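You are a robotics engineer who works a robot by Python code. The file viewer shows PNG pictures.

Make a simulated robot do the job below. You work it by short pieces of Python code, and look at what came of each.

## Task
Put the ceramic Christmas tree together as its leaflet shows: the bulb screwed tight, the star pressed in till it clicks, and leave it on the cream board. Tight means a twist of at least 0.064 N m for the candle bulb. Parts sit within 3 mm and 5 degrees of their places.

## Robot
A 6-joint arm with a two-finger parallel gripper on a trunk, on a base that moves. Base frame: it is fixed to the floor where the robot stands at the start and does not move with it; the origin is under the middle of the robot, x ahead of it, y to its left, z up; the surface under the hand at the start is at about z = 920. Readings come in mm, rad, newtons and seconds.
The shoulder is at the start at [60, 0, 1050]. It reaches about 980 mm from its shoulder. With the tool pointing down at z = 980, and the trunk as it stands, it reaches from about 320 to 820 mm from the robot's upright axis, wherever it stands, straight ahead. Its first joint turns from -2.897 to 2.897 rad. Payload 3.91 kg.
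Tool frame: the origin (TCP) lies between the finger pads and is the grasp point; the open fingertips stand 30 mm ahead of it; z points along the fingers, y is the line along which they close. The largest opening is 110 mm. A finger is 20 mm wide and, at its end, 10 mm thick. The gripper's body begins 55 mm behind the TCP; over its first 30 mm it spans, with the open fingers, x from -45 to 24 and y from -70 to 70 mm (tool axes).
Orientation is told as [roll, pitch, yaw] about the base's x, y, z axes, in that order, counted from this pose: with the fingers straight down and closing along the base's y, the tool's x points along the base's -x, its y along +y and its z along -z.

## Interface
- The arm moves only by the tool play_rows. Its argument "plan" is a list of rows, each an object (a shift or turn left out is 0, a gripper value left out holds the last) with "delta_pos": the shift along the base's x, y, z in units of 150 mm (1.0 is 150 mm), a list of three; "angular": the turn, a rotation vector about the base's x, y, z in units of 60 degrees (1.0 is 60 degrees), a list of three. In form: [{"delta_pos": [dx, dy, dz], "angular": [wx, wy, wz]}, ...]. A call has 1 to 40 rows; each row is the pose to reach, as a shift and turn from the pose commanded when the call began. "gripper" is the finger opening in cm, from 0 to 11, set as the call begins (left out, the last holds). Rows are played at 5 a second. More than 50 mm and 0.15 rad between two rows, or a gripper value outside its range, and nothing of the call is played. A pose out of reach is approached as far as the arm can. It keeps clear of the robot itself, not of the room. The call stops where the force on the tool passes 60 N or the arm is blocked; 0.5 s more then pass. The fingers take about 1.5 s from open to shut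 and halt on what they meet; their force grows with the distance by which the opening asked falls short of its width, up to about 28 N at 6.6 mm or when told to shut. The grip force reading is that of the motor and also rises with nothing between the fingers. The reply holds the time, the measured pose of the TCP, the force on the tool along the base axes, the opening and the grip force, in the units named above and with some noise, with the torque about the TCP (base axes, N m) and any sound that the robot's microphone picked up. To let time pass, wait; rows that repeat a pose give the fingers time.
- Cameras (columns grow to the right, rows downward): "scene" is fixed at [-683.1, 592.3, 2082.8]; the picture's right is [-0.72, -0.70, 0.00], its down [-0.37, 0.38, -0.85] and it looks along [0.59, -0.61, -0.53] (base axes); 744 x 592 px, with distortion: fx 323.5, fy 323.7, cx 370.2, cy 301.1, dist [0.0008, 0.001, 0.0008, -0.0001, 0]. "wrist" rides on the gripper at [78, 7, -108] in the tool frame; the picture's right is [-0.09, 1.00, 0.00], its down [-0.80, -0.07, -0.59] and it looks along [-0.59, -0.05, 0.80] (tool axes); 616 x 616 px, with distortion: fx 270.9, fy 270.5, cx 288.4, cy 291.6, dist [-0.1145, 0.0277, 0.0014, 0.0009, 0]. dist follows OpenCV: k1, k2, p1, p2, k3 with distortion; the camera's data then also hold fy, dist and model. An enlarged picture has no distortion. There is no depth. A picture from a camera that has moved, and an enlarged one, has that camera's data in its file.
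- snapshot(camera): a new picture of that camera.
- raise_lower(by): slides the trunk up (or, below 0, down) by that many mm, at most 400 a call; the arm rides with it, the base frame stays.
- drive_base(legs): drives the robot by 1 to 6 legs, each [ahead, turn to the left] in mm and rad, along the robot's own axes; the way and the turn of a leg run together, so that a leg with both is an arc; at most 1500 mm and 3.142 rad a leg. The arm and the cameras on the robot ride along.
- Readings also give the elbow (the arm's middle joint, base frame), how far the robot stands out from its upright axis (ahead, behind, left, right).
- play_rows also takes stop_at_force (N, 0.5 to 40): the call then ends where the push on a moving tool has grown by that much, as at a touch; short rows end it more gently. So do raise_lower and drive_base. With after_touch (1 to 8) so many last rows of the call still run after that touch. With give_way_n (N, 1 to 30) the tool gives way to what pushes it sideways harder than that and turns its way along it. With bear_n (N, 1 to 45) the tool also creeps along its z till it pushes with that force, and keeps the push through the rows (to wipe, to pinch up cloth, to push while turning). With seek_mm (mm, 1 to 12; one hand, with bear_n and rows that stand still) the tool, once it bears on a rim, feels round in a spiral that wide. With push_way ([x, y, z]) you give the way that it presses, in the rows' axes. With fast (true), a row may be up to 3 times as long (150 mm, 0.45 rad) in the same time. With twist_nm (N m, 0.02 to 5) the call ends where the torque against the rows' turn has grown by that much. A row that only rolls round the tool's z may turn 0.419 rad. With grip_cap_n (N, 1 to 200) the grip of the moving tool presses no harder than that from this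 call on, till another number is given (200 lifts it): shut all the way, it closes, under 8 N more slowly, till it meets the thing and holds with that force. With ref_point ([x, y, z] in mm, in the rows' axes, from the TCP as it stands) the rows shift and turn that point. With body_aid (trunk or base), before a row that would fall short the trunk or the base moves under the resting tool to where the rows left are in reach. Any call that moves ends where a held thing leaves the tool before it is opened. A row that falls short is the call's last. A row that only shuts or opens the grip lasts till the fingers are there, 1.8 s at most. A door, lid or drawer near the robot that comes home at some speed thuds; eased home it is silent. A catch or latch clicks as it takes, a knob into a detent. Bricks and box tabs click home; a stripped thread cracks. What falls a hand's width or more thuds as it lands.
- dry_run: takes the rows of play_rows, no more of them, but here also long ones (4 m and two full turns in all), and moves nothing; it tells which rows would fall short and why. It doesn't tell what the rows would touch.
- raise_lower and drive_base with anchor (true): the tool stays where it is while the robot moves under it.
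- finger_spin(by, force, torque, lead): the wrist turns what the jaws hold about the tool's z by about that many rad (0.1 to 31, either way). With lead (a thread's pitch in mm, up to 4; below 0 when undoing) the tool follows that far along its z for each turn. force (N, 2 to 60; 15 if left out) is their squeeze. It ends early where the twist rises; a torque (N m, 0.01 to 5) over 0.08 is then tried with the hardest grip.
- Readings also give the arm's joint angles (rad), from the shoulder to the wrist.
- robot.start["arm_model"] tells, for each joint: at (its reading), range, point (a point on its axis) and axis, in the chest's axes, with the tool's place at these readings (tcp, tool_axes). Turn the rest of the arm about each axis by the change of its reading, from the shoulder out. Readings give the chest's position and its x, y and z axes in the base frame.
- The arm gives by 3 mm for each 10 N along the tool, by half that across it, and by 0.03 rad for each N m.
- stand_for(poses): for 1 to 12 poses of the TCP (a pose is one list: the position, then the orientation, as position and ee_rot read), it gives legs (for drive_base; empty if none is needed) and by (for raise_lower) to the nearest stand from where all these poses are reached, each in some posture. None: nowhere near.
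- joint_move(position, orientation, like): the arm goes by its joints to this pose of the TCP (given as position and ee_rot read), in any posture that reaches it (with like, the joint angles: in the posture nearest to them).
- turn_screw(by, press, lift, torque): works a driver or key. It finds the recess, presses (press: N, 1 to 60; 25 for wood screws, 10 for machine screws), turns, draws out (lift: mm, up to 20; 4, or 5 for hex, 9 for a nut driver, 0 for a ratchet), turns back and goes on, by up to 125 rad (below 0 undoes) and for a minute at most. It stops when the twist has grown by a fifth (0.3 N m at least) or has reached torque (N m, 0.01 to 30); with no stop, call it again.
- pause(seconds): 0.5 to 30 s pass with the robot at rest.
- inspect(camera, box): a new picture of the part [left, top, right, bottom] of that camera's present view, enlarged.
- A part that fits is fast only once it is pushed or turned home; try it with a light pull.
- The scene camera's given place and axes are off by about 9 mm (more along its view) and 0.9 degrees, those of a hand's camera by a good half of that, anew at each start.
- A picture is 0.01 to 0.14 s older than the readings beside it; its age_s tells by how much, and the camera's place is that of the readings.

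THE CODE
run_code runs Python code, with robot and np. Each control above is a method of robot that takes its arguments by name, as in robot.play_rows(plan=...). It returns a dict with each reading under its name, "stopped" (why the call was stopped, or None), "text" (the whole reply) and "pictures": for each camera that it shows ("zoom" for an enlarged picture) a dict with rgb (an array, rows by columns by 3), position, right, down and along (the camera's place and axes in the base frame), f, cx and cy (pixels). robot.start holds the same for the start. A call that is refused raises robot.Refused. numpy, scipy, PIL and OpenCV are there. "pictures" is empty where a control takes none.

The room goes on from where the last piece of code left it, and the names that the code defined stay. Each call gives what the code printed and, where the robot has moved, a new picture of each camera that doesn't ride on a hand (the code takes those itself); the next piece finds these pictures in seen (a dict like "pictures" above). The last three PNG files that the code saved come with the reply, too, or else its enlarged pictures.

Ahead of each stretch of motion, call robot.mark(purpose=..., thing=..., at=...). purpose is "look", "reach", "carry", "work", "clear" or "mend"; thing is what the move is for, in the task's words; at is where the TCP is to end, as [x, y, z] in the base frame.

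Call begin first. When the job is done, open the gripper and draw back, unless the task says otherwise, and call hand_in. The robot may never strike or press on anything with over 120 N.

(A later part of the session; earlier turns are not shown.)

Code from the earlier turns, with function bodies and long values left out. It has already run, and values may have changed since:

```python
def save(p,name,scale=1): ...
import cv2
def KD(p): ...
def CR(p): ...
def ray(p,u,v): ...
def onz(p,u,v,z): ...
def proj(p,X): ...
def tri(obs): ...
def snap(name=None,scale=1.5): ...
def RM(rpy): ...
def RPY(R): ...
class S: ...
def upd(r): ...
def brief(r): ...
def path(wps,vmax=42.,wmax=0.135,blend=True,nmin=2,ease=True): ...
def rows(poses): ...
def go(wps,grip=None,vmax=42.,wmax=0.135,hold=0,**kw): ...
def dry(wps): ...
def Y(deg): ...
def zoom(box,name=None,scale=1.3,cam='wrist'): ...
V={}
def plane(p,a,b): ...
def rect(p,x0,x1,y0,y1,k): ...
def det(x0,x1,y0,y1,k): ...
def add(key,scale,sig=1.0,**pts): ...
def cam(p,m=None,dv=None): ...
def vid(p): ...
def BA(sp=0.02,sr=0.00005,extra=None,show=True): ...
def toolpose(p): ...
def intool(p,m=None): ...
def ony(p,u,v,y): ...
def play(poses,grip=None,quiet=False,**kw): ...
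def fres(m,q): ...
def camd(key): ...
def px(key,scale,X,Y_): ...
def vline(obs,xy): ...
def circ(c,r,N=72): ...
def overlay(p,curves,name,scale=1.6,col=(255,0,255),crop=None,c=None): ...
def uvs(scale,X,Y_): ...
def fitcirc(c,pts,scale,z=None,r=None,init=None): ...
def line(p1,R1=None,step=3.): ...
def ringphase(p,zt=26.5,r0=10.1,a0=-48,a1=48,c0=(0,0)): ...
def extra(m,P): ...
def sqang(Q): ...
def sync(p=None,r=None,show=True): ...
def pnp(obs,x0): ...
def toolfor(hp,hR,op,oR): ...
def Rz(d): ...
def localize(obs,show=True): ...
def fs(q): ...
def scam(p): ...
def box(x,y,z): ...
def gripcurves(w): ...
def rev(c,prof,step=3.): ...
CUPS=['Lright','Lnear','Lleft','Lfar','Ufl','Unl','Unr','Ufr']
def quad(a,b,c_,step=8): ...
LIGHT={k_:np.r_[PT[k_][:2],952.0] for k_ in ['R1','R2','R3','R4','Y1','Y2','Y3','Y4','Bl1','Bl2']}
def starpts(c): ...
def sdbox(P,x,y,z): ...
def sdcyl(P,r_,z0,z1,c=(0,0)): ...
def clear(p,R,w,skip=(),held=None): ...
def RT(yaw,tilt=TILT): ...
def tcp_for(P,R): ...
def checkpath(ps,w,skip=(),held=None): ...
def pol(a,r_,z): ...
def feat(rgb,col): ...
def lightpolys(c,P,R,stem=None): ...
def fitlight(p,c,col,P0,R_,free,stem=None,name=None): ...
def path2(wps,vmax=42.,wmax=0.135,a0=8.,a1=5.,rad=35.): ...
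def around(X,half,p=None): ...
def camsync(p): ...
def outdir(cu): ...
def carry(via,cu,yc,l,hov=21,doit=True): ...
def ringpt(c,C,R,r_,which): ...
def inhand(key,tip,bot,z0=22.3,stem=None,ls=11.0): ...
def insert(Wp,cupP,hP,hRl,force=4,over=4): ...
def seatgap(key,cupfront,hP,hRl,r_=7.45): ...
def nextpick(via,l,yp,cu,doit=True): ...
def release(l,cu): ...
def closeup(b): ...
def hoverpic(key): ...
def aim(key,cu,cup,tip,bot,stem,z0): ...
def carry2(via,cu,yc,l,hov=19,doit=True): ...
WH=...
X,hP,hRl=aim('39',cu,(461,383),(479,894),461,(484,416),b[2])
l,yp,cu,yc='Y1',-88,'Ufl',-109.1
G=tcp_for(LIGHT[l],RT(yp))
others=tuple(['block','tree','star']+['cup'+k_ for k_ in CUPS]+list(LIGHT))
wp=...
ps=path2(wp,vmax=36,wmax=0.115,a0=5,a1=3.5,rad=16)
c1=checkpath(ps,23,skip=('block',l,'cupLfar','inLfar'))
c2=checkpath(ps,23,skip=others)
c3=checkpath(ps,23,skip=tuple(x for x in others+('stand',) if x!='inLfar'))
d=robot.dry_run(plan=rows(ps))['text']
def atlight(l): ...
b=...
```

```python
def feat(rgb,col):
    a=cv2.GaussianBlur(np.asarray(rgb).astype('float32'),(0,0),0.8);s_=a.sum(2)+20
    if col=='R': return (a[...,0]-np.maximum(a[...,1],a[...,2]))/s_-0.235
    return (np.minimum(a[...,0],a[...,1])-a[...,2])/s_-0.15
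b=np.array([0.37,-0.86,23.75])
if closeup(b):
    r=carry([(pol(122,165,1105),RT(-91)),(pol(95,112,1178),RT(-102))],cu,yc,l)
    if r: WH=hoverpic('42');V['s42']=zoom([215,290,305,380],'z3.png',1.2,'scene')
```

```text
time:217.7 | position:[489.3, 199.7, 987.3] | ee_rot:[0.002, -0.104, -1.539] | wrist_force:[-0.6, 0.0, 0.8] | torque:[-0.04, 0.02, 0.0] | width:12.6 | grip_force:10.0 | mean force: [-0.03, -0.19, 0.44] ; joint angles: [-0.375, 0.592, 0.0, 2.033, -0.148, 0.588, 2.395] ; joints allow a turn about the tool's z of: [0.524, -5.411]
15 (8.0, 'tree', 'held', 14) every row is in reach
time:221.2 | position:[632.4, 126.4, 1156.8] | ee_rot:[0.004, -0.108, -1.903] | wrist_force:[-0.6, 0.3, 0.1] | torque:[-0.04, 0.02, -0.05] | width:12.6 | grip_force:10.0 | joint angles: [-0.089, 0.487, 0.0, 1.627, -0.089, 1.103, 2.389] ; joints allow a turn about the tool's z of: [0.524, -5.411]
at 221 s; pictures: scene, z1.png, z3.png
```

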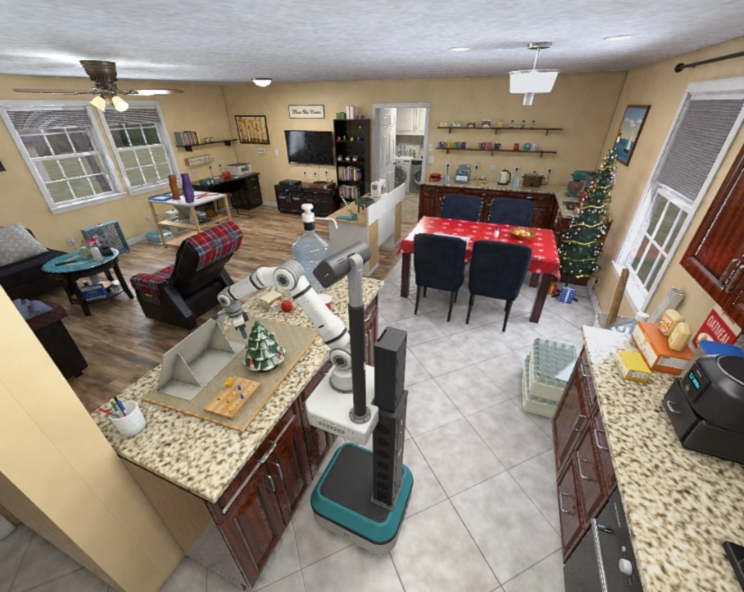

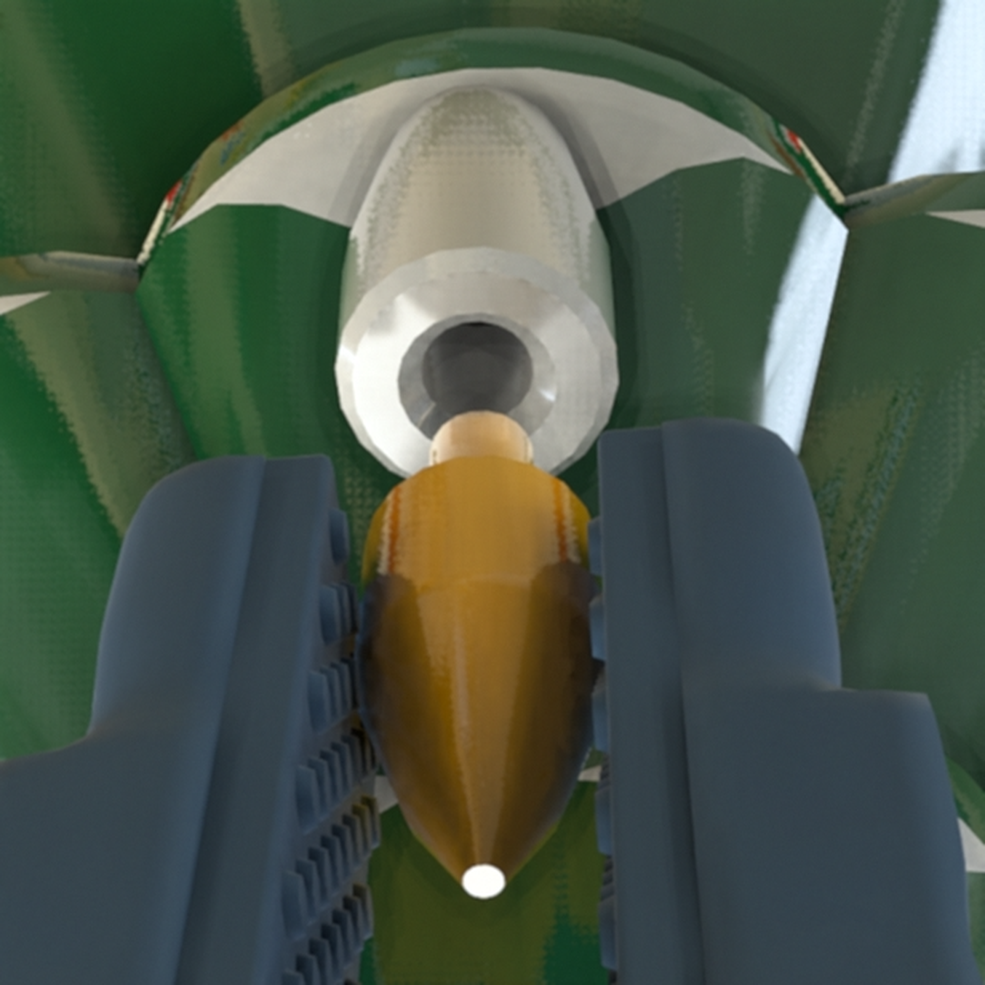

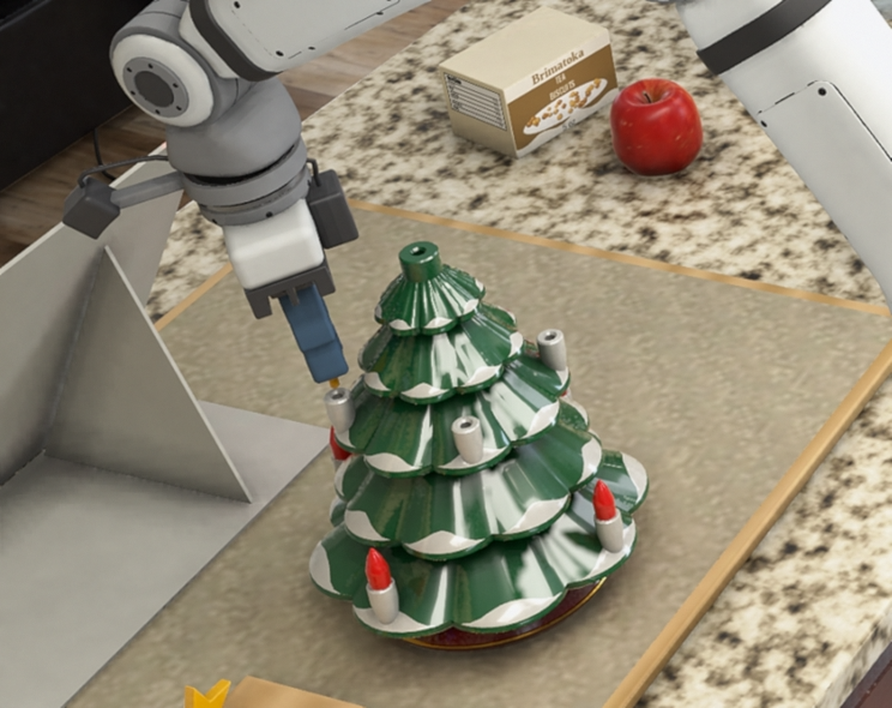

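```python
X,hP,hRl=aim('42',cu,(476.5,381),(483,881),455,(481,410),b[2])
W=insert(WH,X,hP,hRl);V['43']=zoom([245,200,325,290],'z1.png',1.6)
```

```text
in hand [-0.7   0.17 23.69  0.14] [ 0.52 -0.07 35.12] cup [ 0.68 -0.87  0.74]
shift [-0.7  -0.58  0.  ] gap 8.8 to seat 19.8
time:224.1 | position:[633.2, 126.2, 1137.8] | ee_rot:[0.005, -0.108, -1.903] | wrist_force:[-0.1, -0.1, 1.5] | torque:[-0.01, 0.01, 0.01] | width:12.6 | grip_force:9.8 | joint angles: [-0.091, 0.508, 0.0, 1.648, -0.091, 1.059, 2.396] ; joints allow a turn about the tool's z of: [0.524, -5.411] ; stopped in row 12: the force on the tool changed by as much as was asked; the commanded pose now lies on the row's line, as far along as the tool got
went down 18.4 19.0 of 19.8
at 224 s; pictures: scene, z1.png
```

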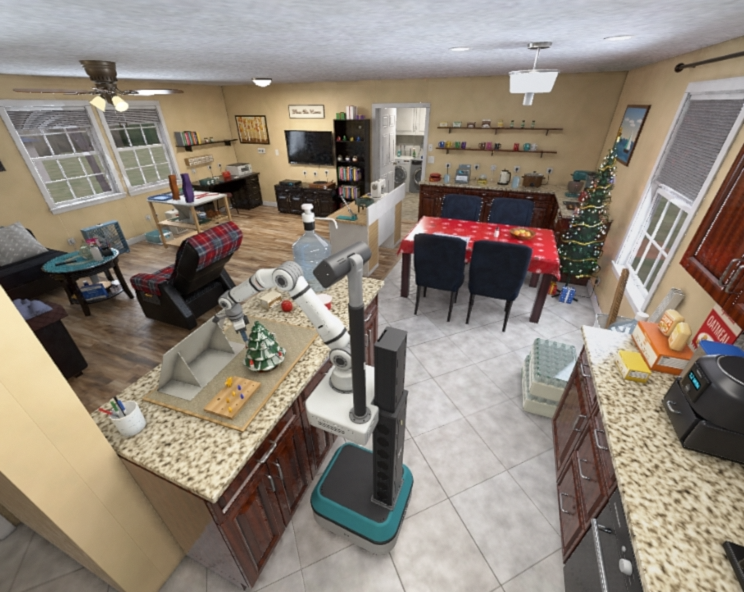

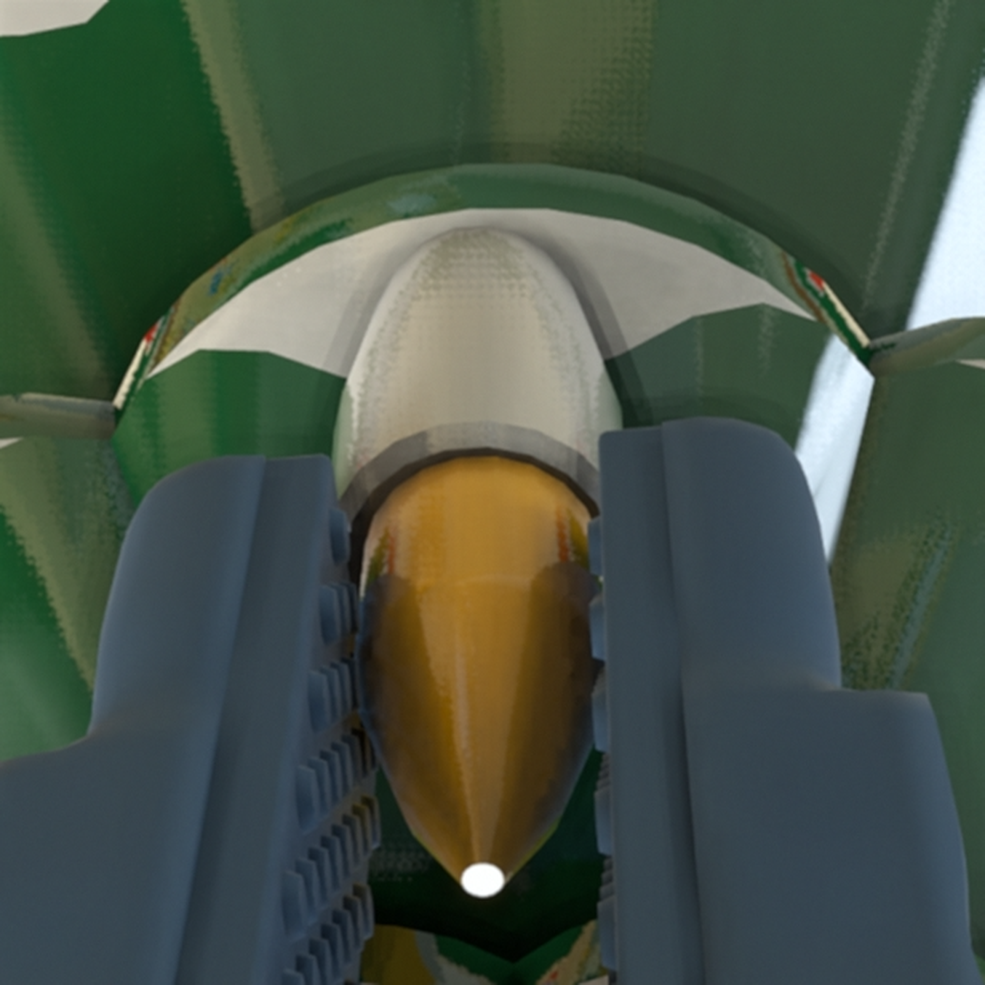

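```python
V['44']=release(l,cu)
pc=cu;l,yp,cu,yc='Y2',-64,'Unl',-19.1
b=nextpick([(pol(95,130,1172),RT(-95)),(pol(115,235,1100),RT(-70))],l,yp,pc)
if b is not None:
  import shutil;shutil.copy('z1.png','z4.png')
  if abs(b[1])<3 and abs(b[0]+1)<3 and closeup(b):
    r=carry([(pol(122,215,1105),RT(-54)),(pol(148,115,1180),RT(-30))],cu,yc,l)
    if r: WH=hoverpic('45')
```

```text
time:224.7 | position:[633.2, 126.2, 1137.5] | ee_rot:[-0.001, -0.102, -1.904] | wrist_force:[-0.1, -0.4, -0.1] | torque:[-0.03, -0.03, 0.01] | width:23.1 | grip_force:0.0 | mean force: [0.13, 0.01, 0.32] ; joint angles: [-0.087, 0.508, 0.0, 1.646, -0.082, 1.061, 2.388] ; joints allow a turn about the tool's z of: [0.524, -5.411]
18 (15.3, 'tree', 'finger', 0) every row is in reach
time:228.6 | position:[492.5, 290.4, 986.2] | ee_rot:[0.005, -0.111, -1.122] | wrist_force:[0.7, 0.4, 0.0] | torque:[-0.02, 0.01, 0.0] | width:23.1 | grip_force:0.0 | joint angles: [-0.51, 0.686, 0.0, 1.833, -0.168, 0.67, 2.117] ; joints allow a turn about the tool's z of: [0.873, -5.061]
light [ 0.45 -0.29  0.  ] belly in tool [-1.18  1.75 23.43] fit 2.02
time:230.1 | position:[493.2, 291.1, 986.4] | ee_rot:[0.001, -0.112, -1.12] | wrist_force:[0.0, -0.1, 0.5] | torque:[-0.02, 0.0, 0.02] | width:12.6 | grip_force:9.6 | mean force: [-0.3, -0.21, 0.47] ; joint angles: [-0.508, 0.693, 0.0, 1.822, -0.164, 0.675, 2.114] ; joints allow a turn about the tool's z of: [0.873, -5.061]
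16 (7.8, 'tree', 'held', 15) every row is in reach
time:233.6 | position:[542.9, 83.5, 1158.4] | ee_rot:[0.002, -0.108, -0.332] | wrist_force:[-0.8, 0.3, -0.2] | torque:[0.0, 0.0, 0.0] | width:12.6 | grip_force:10.0 | joint angles: [-0.086, 0.202, 0.0, 2.058, -0.101, 0.805, 0.84] ; joints allow a turn about the tool's z of: [2.094, -3.84]
at 234 s; pictures: scene, z2.png, z4.png, z1.png
```

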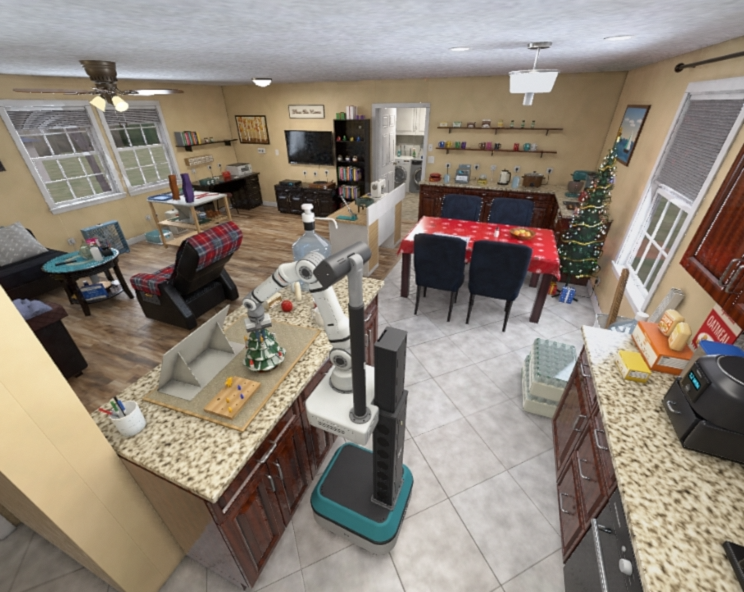

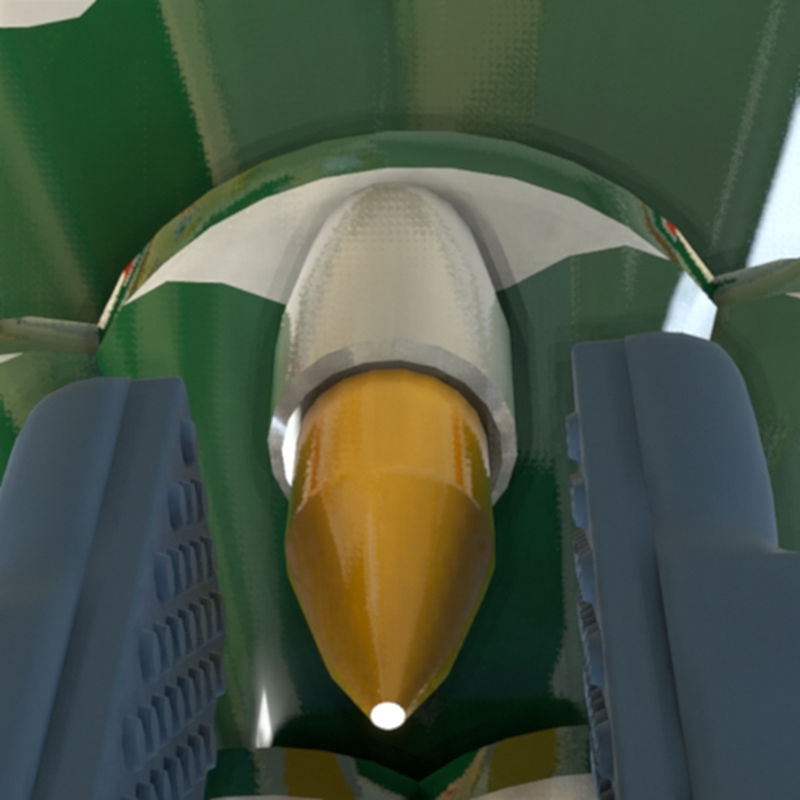

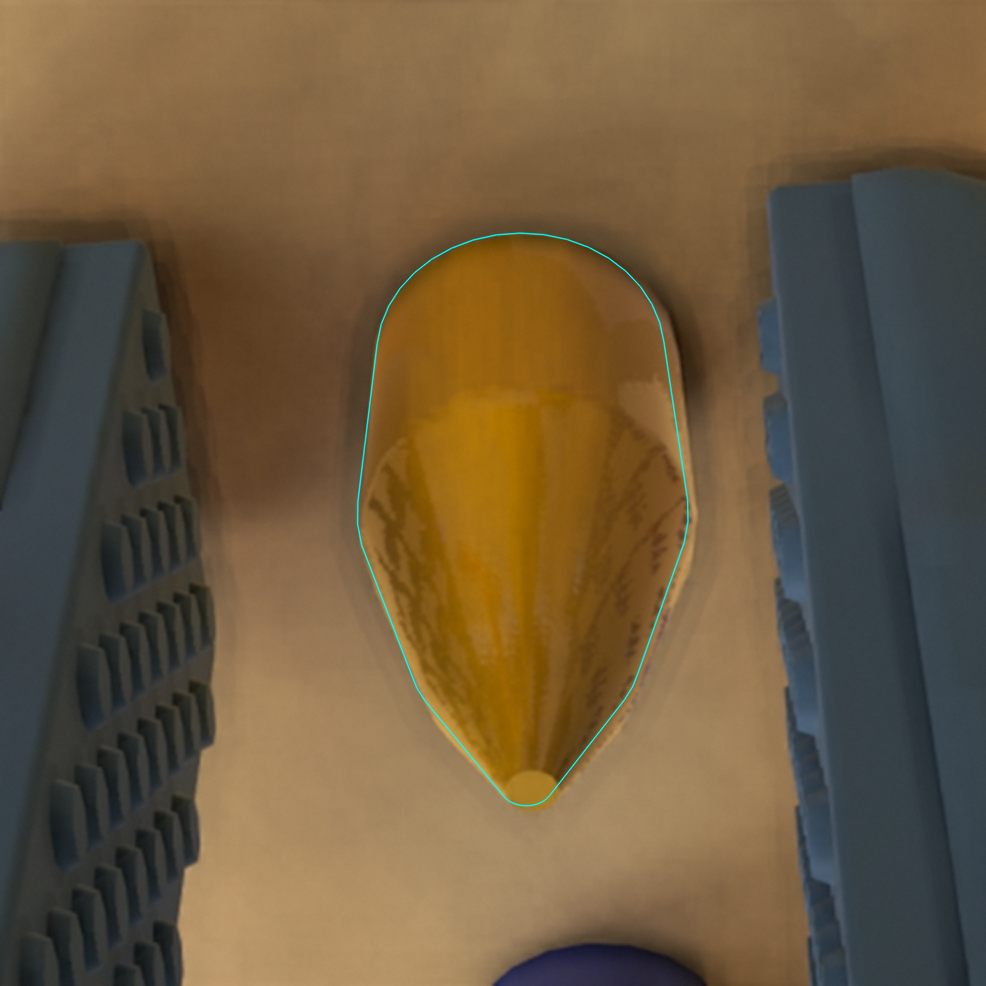

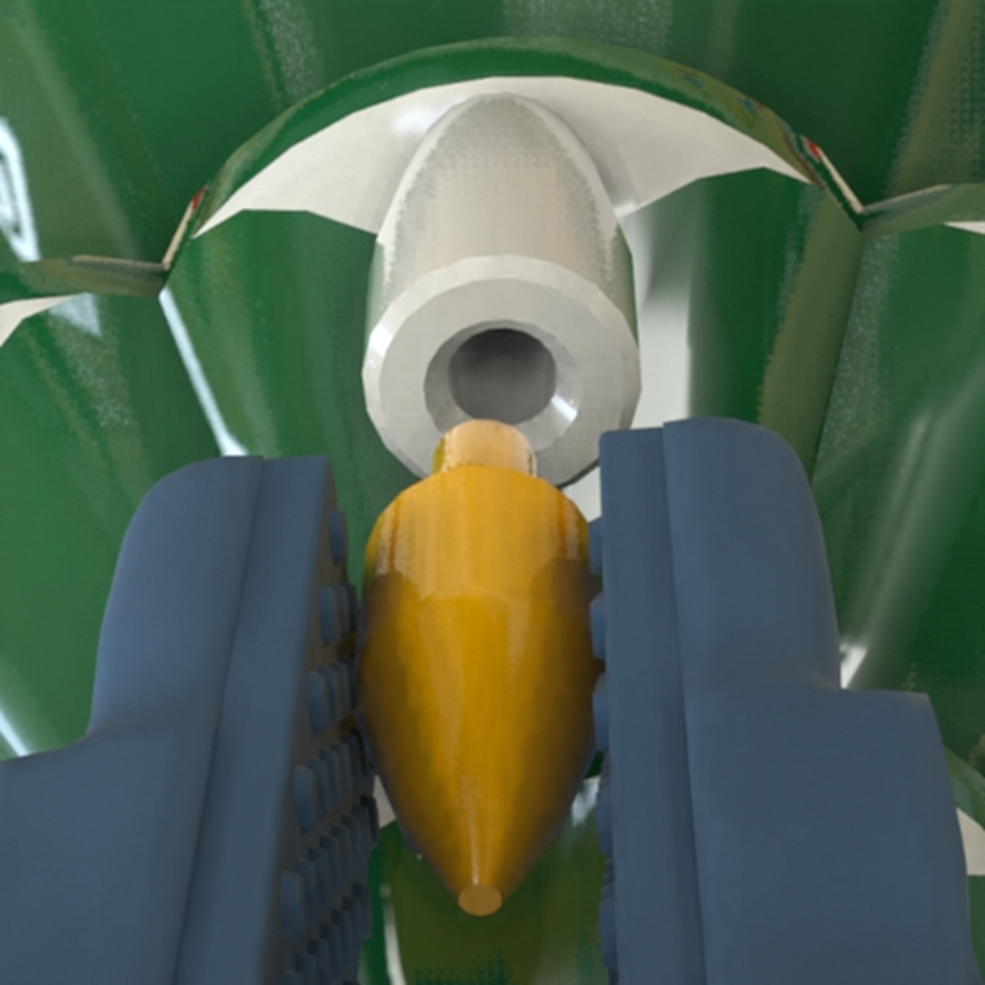

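```python
X,hP,hRl=aim('45',cu,(502,386.5),(480,899),466,(485,419),b[2])
W=insert(WH,X,hP,hRl);V['46']=zoom([245,200,325,290],'z1.png',1.3)
```

```text
in hand [-1.21 -0.04 23.21  1.29] [ 0.14  0.15 34.63] cup [ 1.3   1.54 -0.74]
shift [1.37 0.38 0.  ] gap 9.4 to seat 20.4
time:236.6 | position:[545.0, 84.5, 1136.9] | ee_rot:[0.002, -0.108, -0.332] | wrist_force:[-0.8, -0.9, 0.4] | torque:[-0.04, 0.03, -0.01] | width:12.6 | grip_force:9.8 | joint angles: [-0.086, 0.237, 0.0, 2.077, -0.106, 0.752, 0.848] ; joints allow a turn about the tool's z of: [2.094, -3.84] ; stopped in row 12: the force on the tool changed by as much as was asked; the commanded pose now lies on the row's line, as far along as the tool got
went down 19.3 21.5 of 20.4
at 237 s; pictures: scene, z1.png
```

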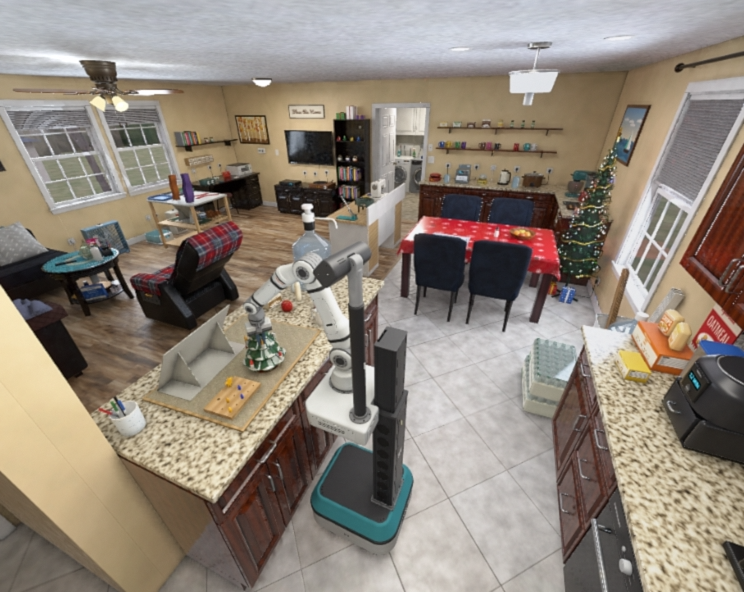

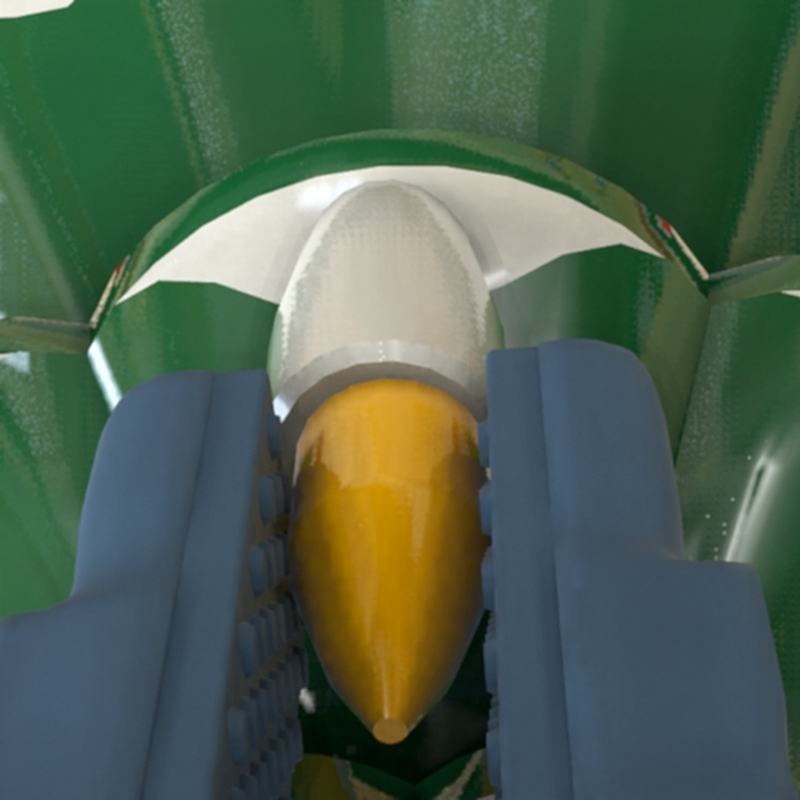

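```python
V['47']=release(l,cu)
pc=cu;l,yp,cu,yc='Y3',18,'Unr',70.9
b=nextpick([(pol(142,135,1170),RT(-7)),(pol(119,265,1095),RT(14))],l,yp,pc)
if b is not None:
  V['st']=zoom([120,170,260,330],'z4.png',1.6)
  if abs(b[1])<3 and abs(b[0]+1)<3 and closeup(b):
    r=carry([(pol(123,245,1095),RT(25)),(pol(165,125,1175),RT(45)),(pol(215,98,1188),RT(62))],cu,yc,l)
    if r: WH=hoverpic('48')
```

```text
time:237.4 | position:[545.2, 84.5, 1136.7] | ee_rot:[0.002, -0.108, -0.332] | wrist_force:[0.1, 0.8, 0.0] | torque:[0.0, 0.03, -0.02] | width:22.7 | grip_force:0.0 | mean force: [-0.13, -0.14, 0.34] ; joint angles: [-0.086, 0.237, 0.0, 2.077, -0.106, 0.752, 0.848] ; joints allow a turn about the tool's z of: [2.094, -3.84]
19 (12.7, 'tree', 'finger', 0) every row is in reach
time:241.6 | position:[475.6, 321.6, 986.9] | ee_rot:[-0.001, -0.11, 0.312] | wrist_force:[0.1, -0.9, 0.5] | torque:[0.01, -0.02, -0.02] | width:22.7 | grip_force:0.0 | joint angles: [-0.555, 0.667, 0.0, 1.876, -0.127, 0.515, 0.709] ; joints allow a turn about the tool's z of: [2.269, -3.665]
light [1.14 1.14 0.  ] belly in tool [-0.65  1.86 23.82] fit 2.43
time:243.1 | position:[474.1, 325.4, 986.7] | ee_rot:[-0.004, -0.106, 0.309] | wrist_force:[0.0, -1.3, -0.1] | torque:[0.0, 0.05, -0.05] | width:12.5 | grip_force:10.0 | mean force: [-0.12, -0.16, 0.38] ; joint angles: [-0.56, 0.668, 0.0, 1.873, -0.127, 0.517, 0.712] ; joints allow a turn about the tool's z of: [2.269, -3.665]
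20 (7.9, 'tree', 'held', 19) every row is in reach
time:247.4 | position:[586.8, -4.1, 1156.6] | ee_rot:[-0.001, -0.106, 1.234] | wrist_force:[-1.0, 0.8, -0.2] | torque:[0.0, 0.02, -0.01] | width:12.5 | grip_force:9.9 | joint angles: [0.204, 0.248, 0.0, 1.998, 0.126, 0.846, -1.164] ; joints allow a turn about the tool's z of: [4.189, -1.745]
at 247 s; pictures: scene, z2.png, z4.png, z1.png
```

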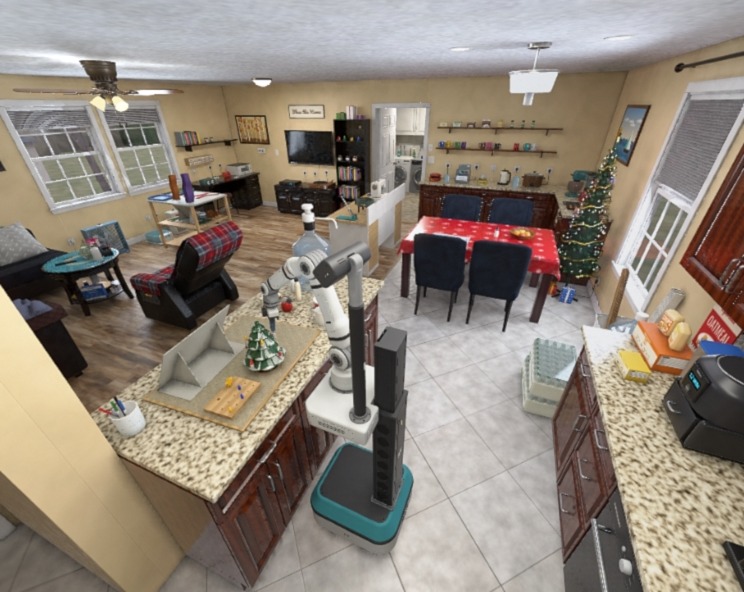

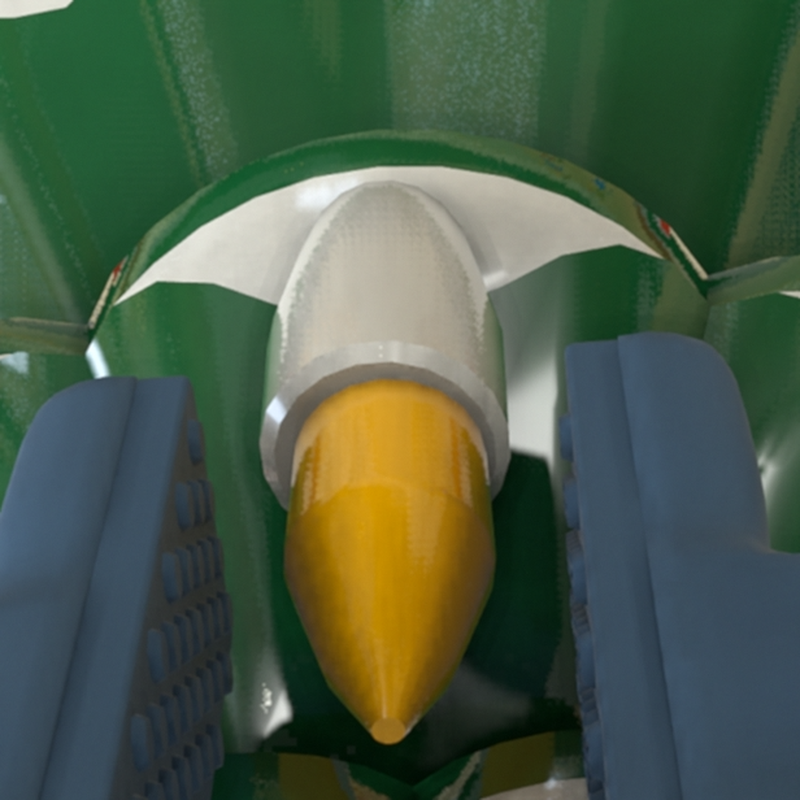

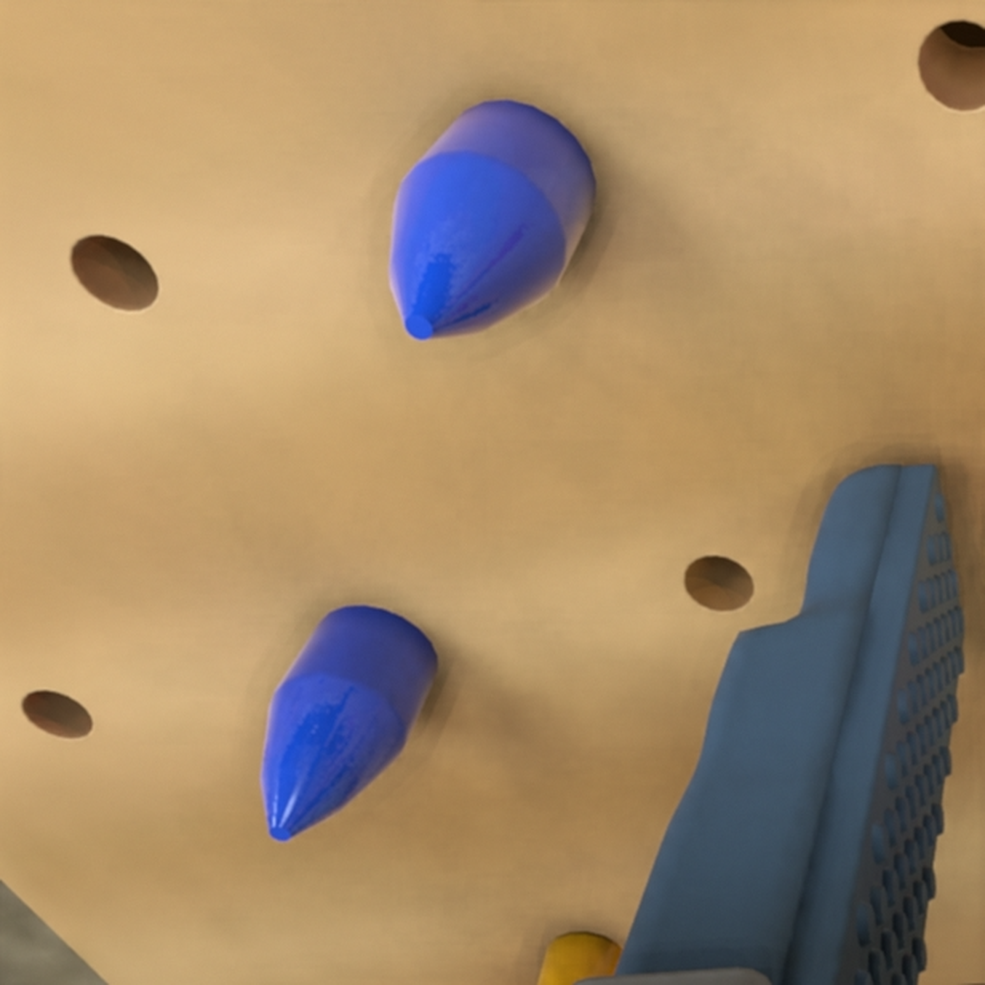

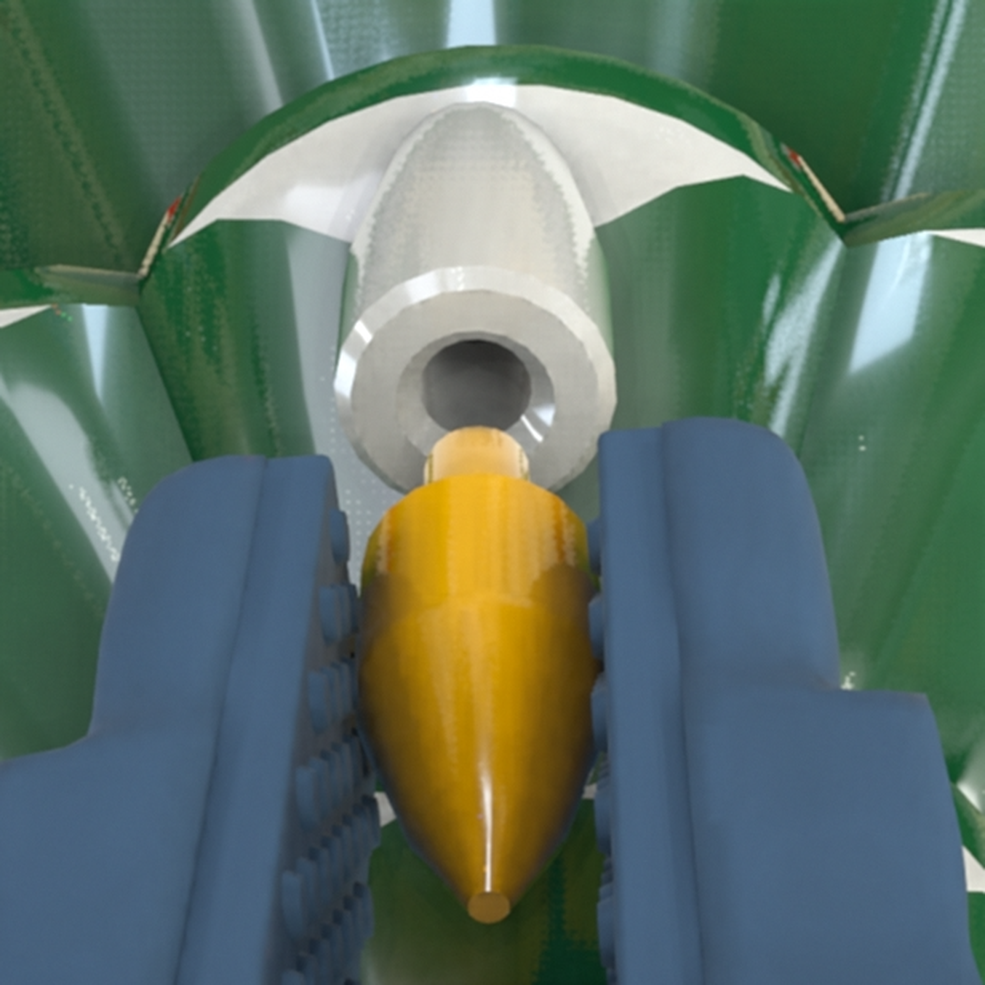

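```python
X,hP,hRl=aim('48',cu,(475.5,399),(489,906),473,(477,426),b[2])
W=insert(WH,X,hP,hRl);V['49']=zoom([245,200,325,290],'z1.png',1.3)
```

```text
in hand [-1.88  0.31 23.58  1.49] [-0.5  -0.39 35.  ] cup [-0.49  2.54 -0.06]
shift [0.47 0.42 0.  ] gap 8.0 to seat 19.0
time:250.4 | position:[585.6, -5.1, 1136.0] | ee_rot:[-0.001, -0.106, 1.234] | wrist_force:[0.1, -0.7, 0.5] | torque:[0.01, -0.02, -0.02] | width:12.4 | grip_force:10.1 | joint angles: [0.204, 0.278, 0.0, 2.019, 0.133, 0.798, -1.175] ; joints allow a turn about the tool's z of: [4.189, -1.745] ; stopped in row 12: the force on the tool changed by as much as was asked; the commanded pose now lies on the row's line, as far along as the tool got
went down 20.1 20.6 of 19.0
at 250 s; pictures: scene, z1.png
```

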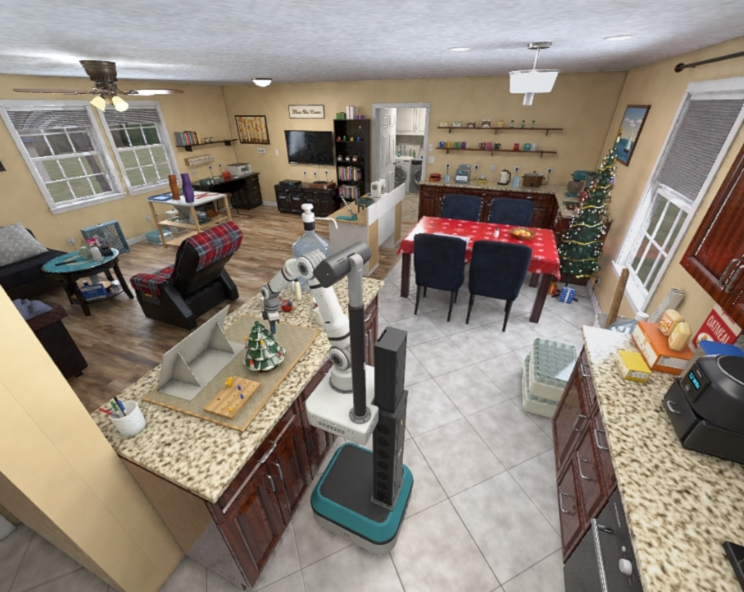

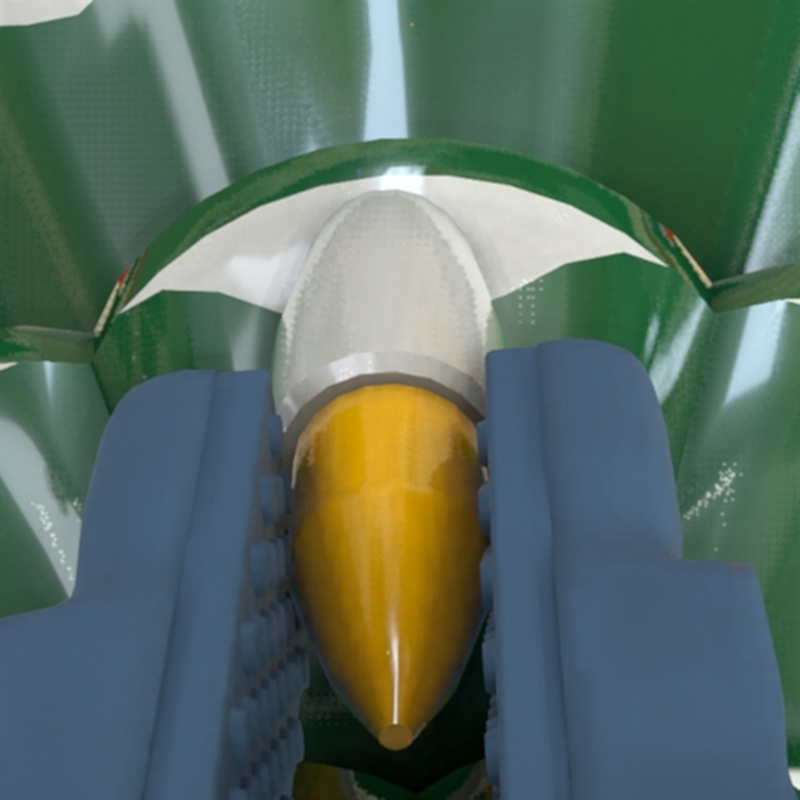

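```python
V['50']=release(l,cu)
pc=cu;l,yp,cu,yc='Y4',104,'Ufr',160.9
b=nextpick([(pol(205,108,1180),RT(78)),(pol(160,145,1160),RT(88)),(pol(128,305,1085),RT(101))],l,yp,pc)
if b is not None:
  V['st2']=zoom([60,130,260,330],'z4.png',1.6)
  if abs(b[1])<3 and abs(b[0]+1)<3 and closeup(b):
    r=carry([(pol(122,290,1090),RT(110)),(pol(103,135,1188),RT(130)),(pol(45,80,1200),RT(148))],cu,yc,l)
    if r: WH=hoverpic('51')
```

```text
time:250.9 | position:[585.7, -5.1, 1135.7] | ee_rot:[0.001, -0.106, 1.234] | wrist_force:[0.2, 0.4, 0.4] | torque:[0.0, 0.02, 0.0] | width:23.2 | grip_force:0.1 | mean force: [0.22, 0.0, 0.43] ; joint angles: [0.204, 0.278, 0.0, 2.019, 0.133, 0.798, -1.175] ; joints allow a turn about the tool's z of: [4.189, -1.745]
22 (13.0, 'tree', 'finger', 0) every row is in reach
time:255.7 | position:[420.3, 340.2, 986.7] | ee_rot:[-0.007, -0.105, 1.815] | wrist_force:[1.3, -0.6, -0.5] | torque:[0.01, -0.06, 0.01] | width:23.2 | grip_force:0.0 | joint angles: [-0.607, 0.641, 0.0, 1.93, 0.155, 0.501, -0.986] ; joints allow a turn about the tool's z of: [4.014, -1.92]
light [0.55 0.95 0.  ] belly in tool [ 0.86  0.43 23.19] fit 2.26
time:257.1 | position:[421.8, 336.5, 987.8] | ee_rot:[-0.007, -0.105, 1.813] | wrist_force:[-0.5, -0.2, 0.7] | torque:[-0.01, -0.02, 0.0] | width:12.5 | grip_force:10.2 | mean force: [-0.23, -0.03, 0.41] ; joint angles: [-0.604, 0.639, 0.0, 1.937, 0.155, 0.499, -0.99] ; joints allow a turn about the tool's z of: [4.014, -1.92]
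21 (8.3, 'tree', 'held', 20) every row is in reach
time:261.6 | position:[675.2, 34.5, 1159.6] | ee_rot:[-0.003, -0.106, 2.807] | wrist_force:[0.0, 0.3, -0.2] | torque:[0.01, 0.0, 0.0] | width:12.4 | grip_force:9.5 | joint angles: [0.143, 0.518, 0.0, 1.569, 0.065, 1.145, -2.623] ; joints allow a turn about the tool's z of: [5.585, -0.349]
at 262 s; pictures: scene, z2.png, z4.png, z1.png
```

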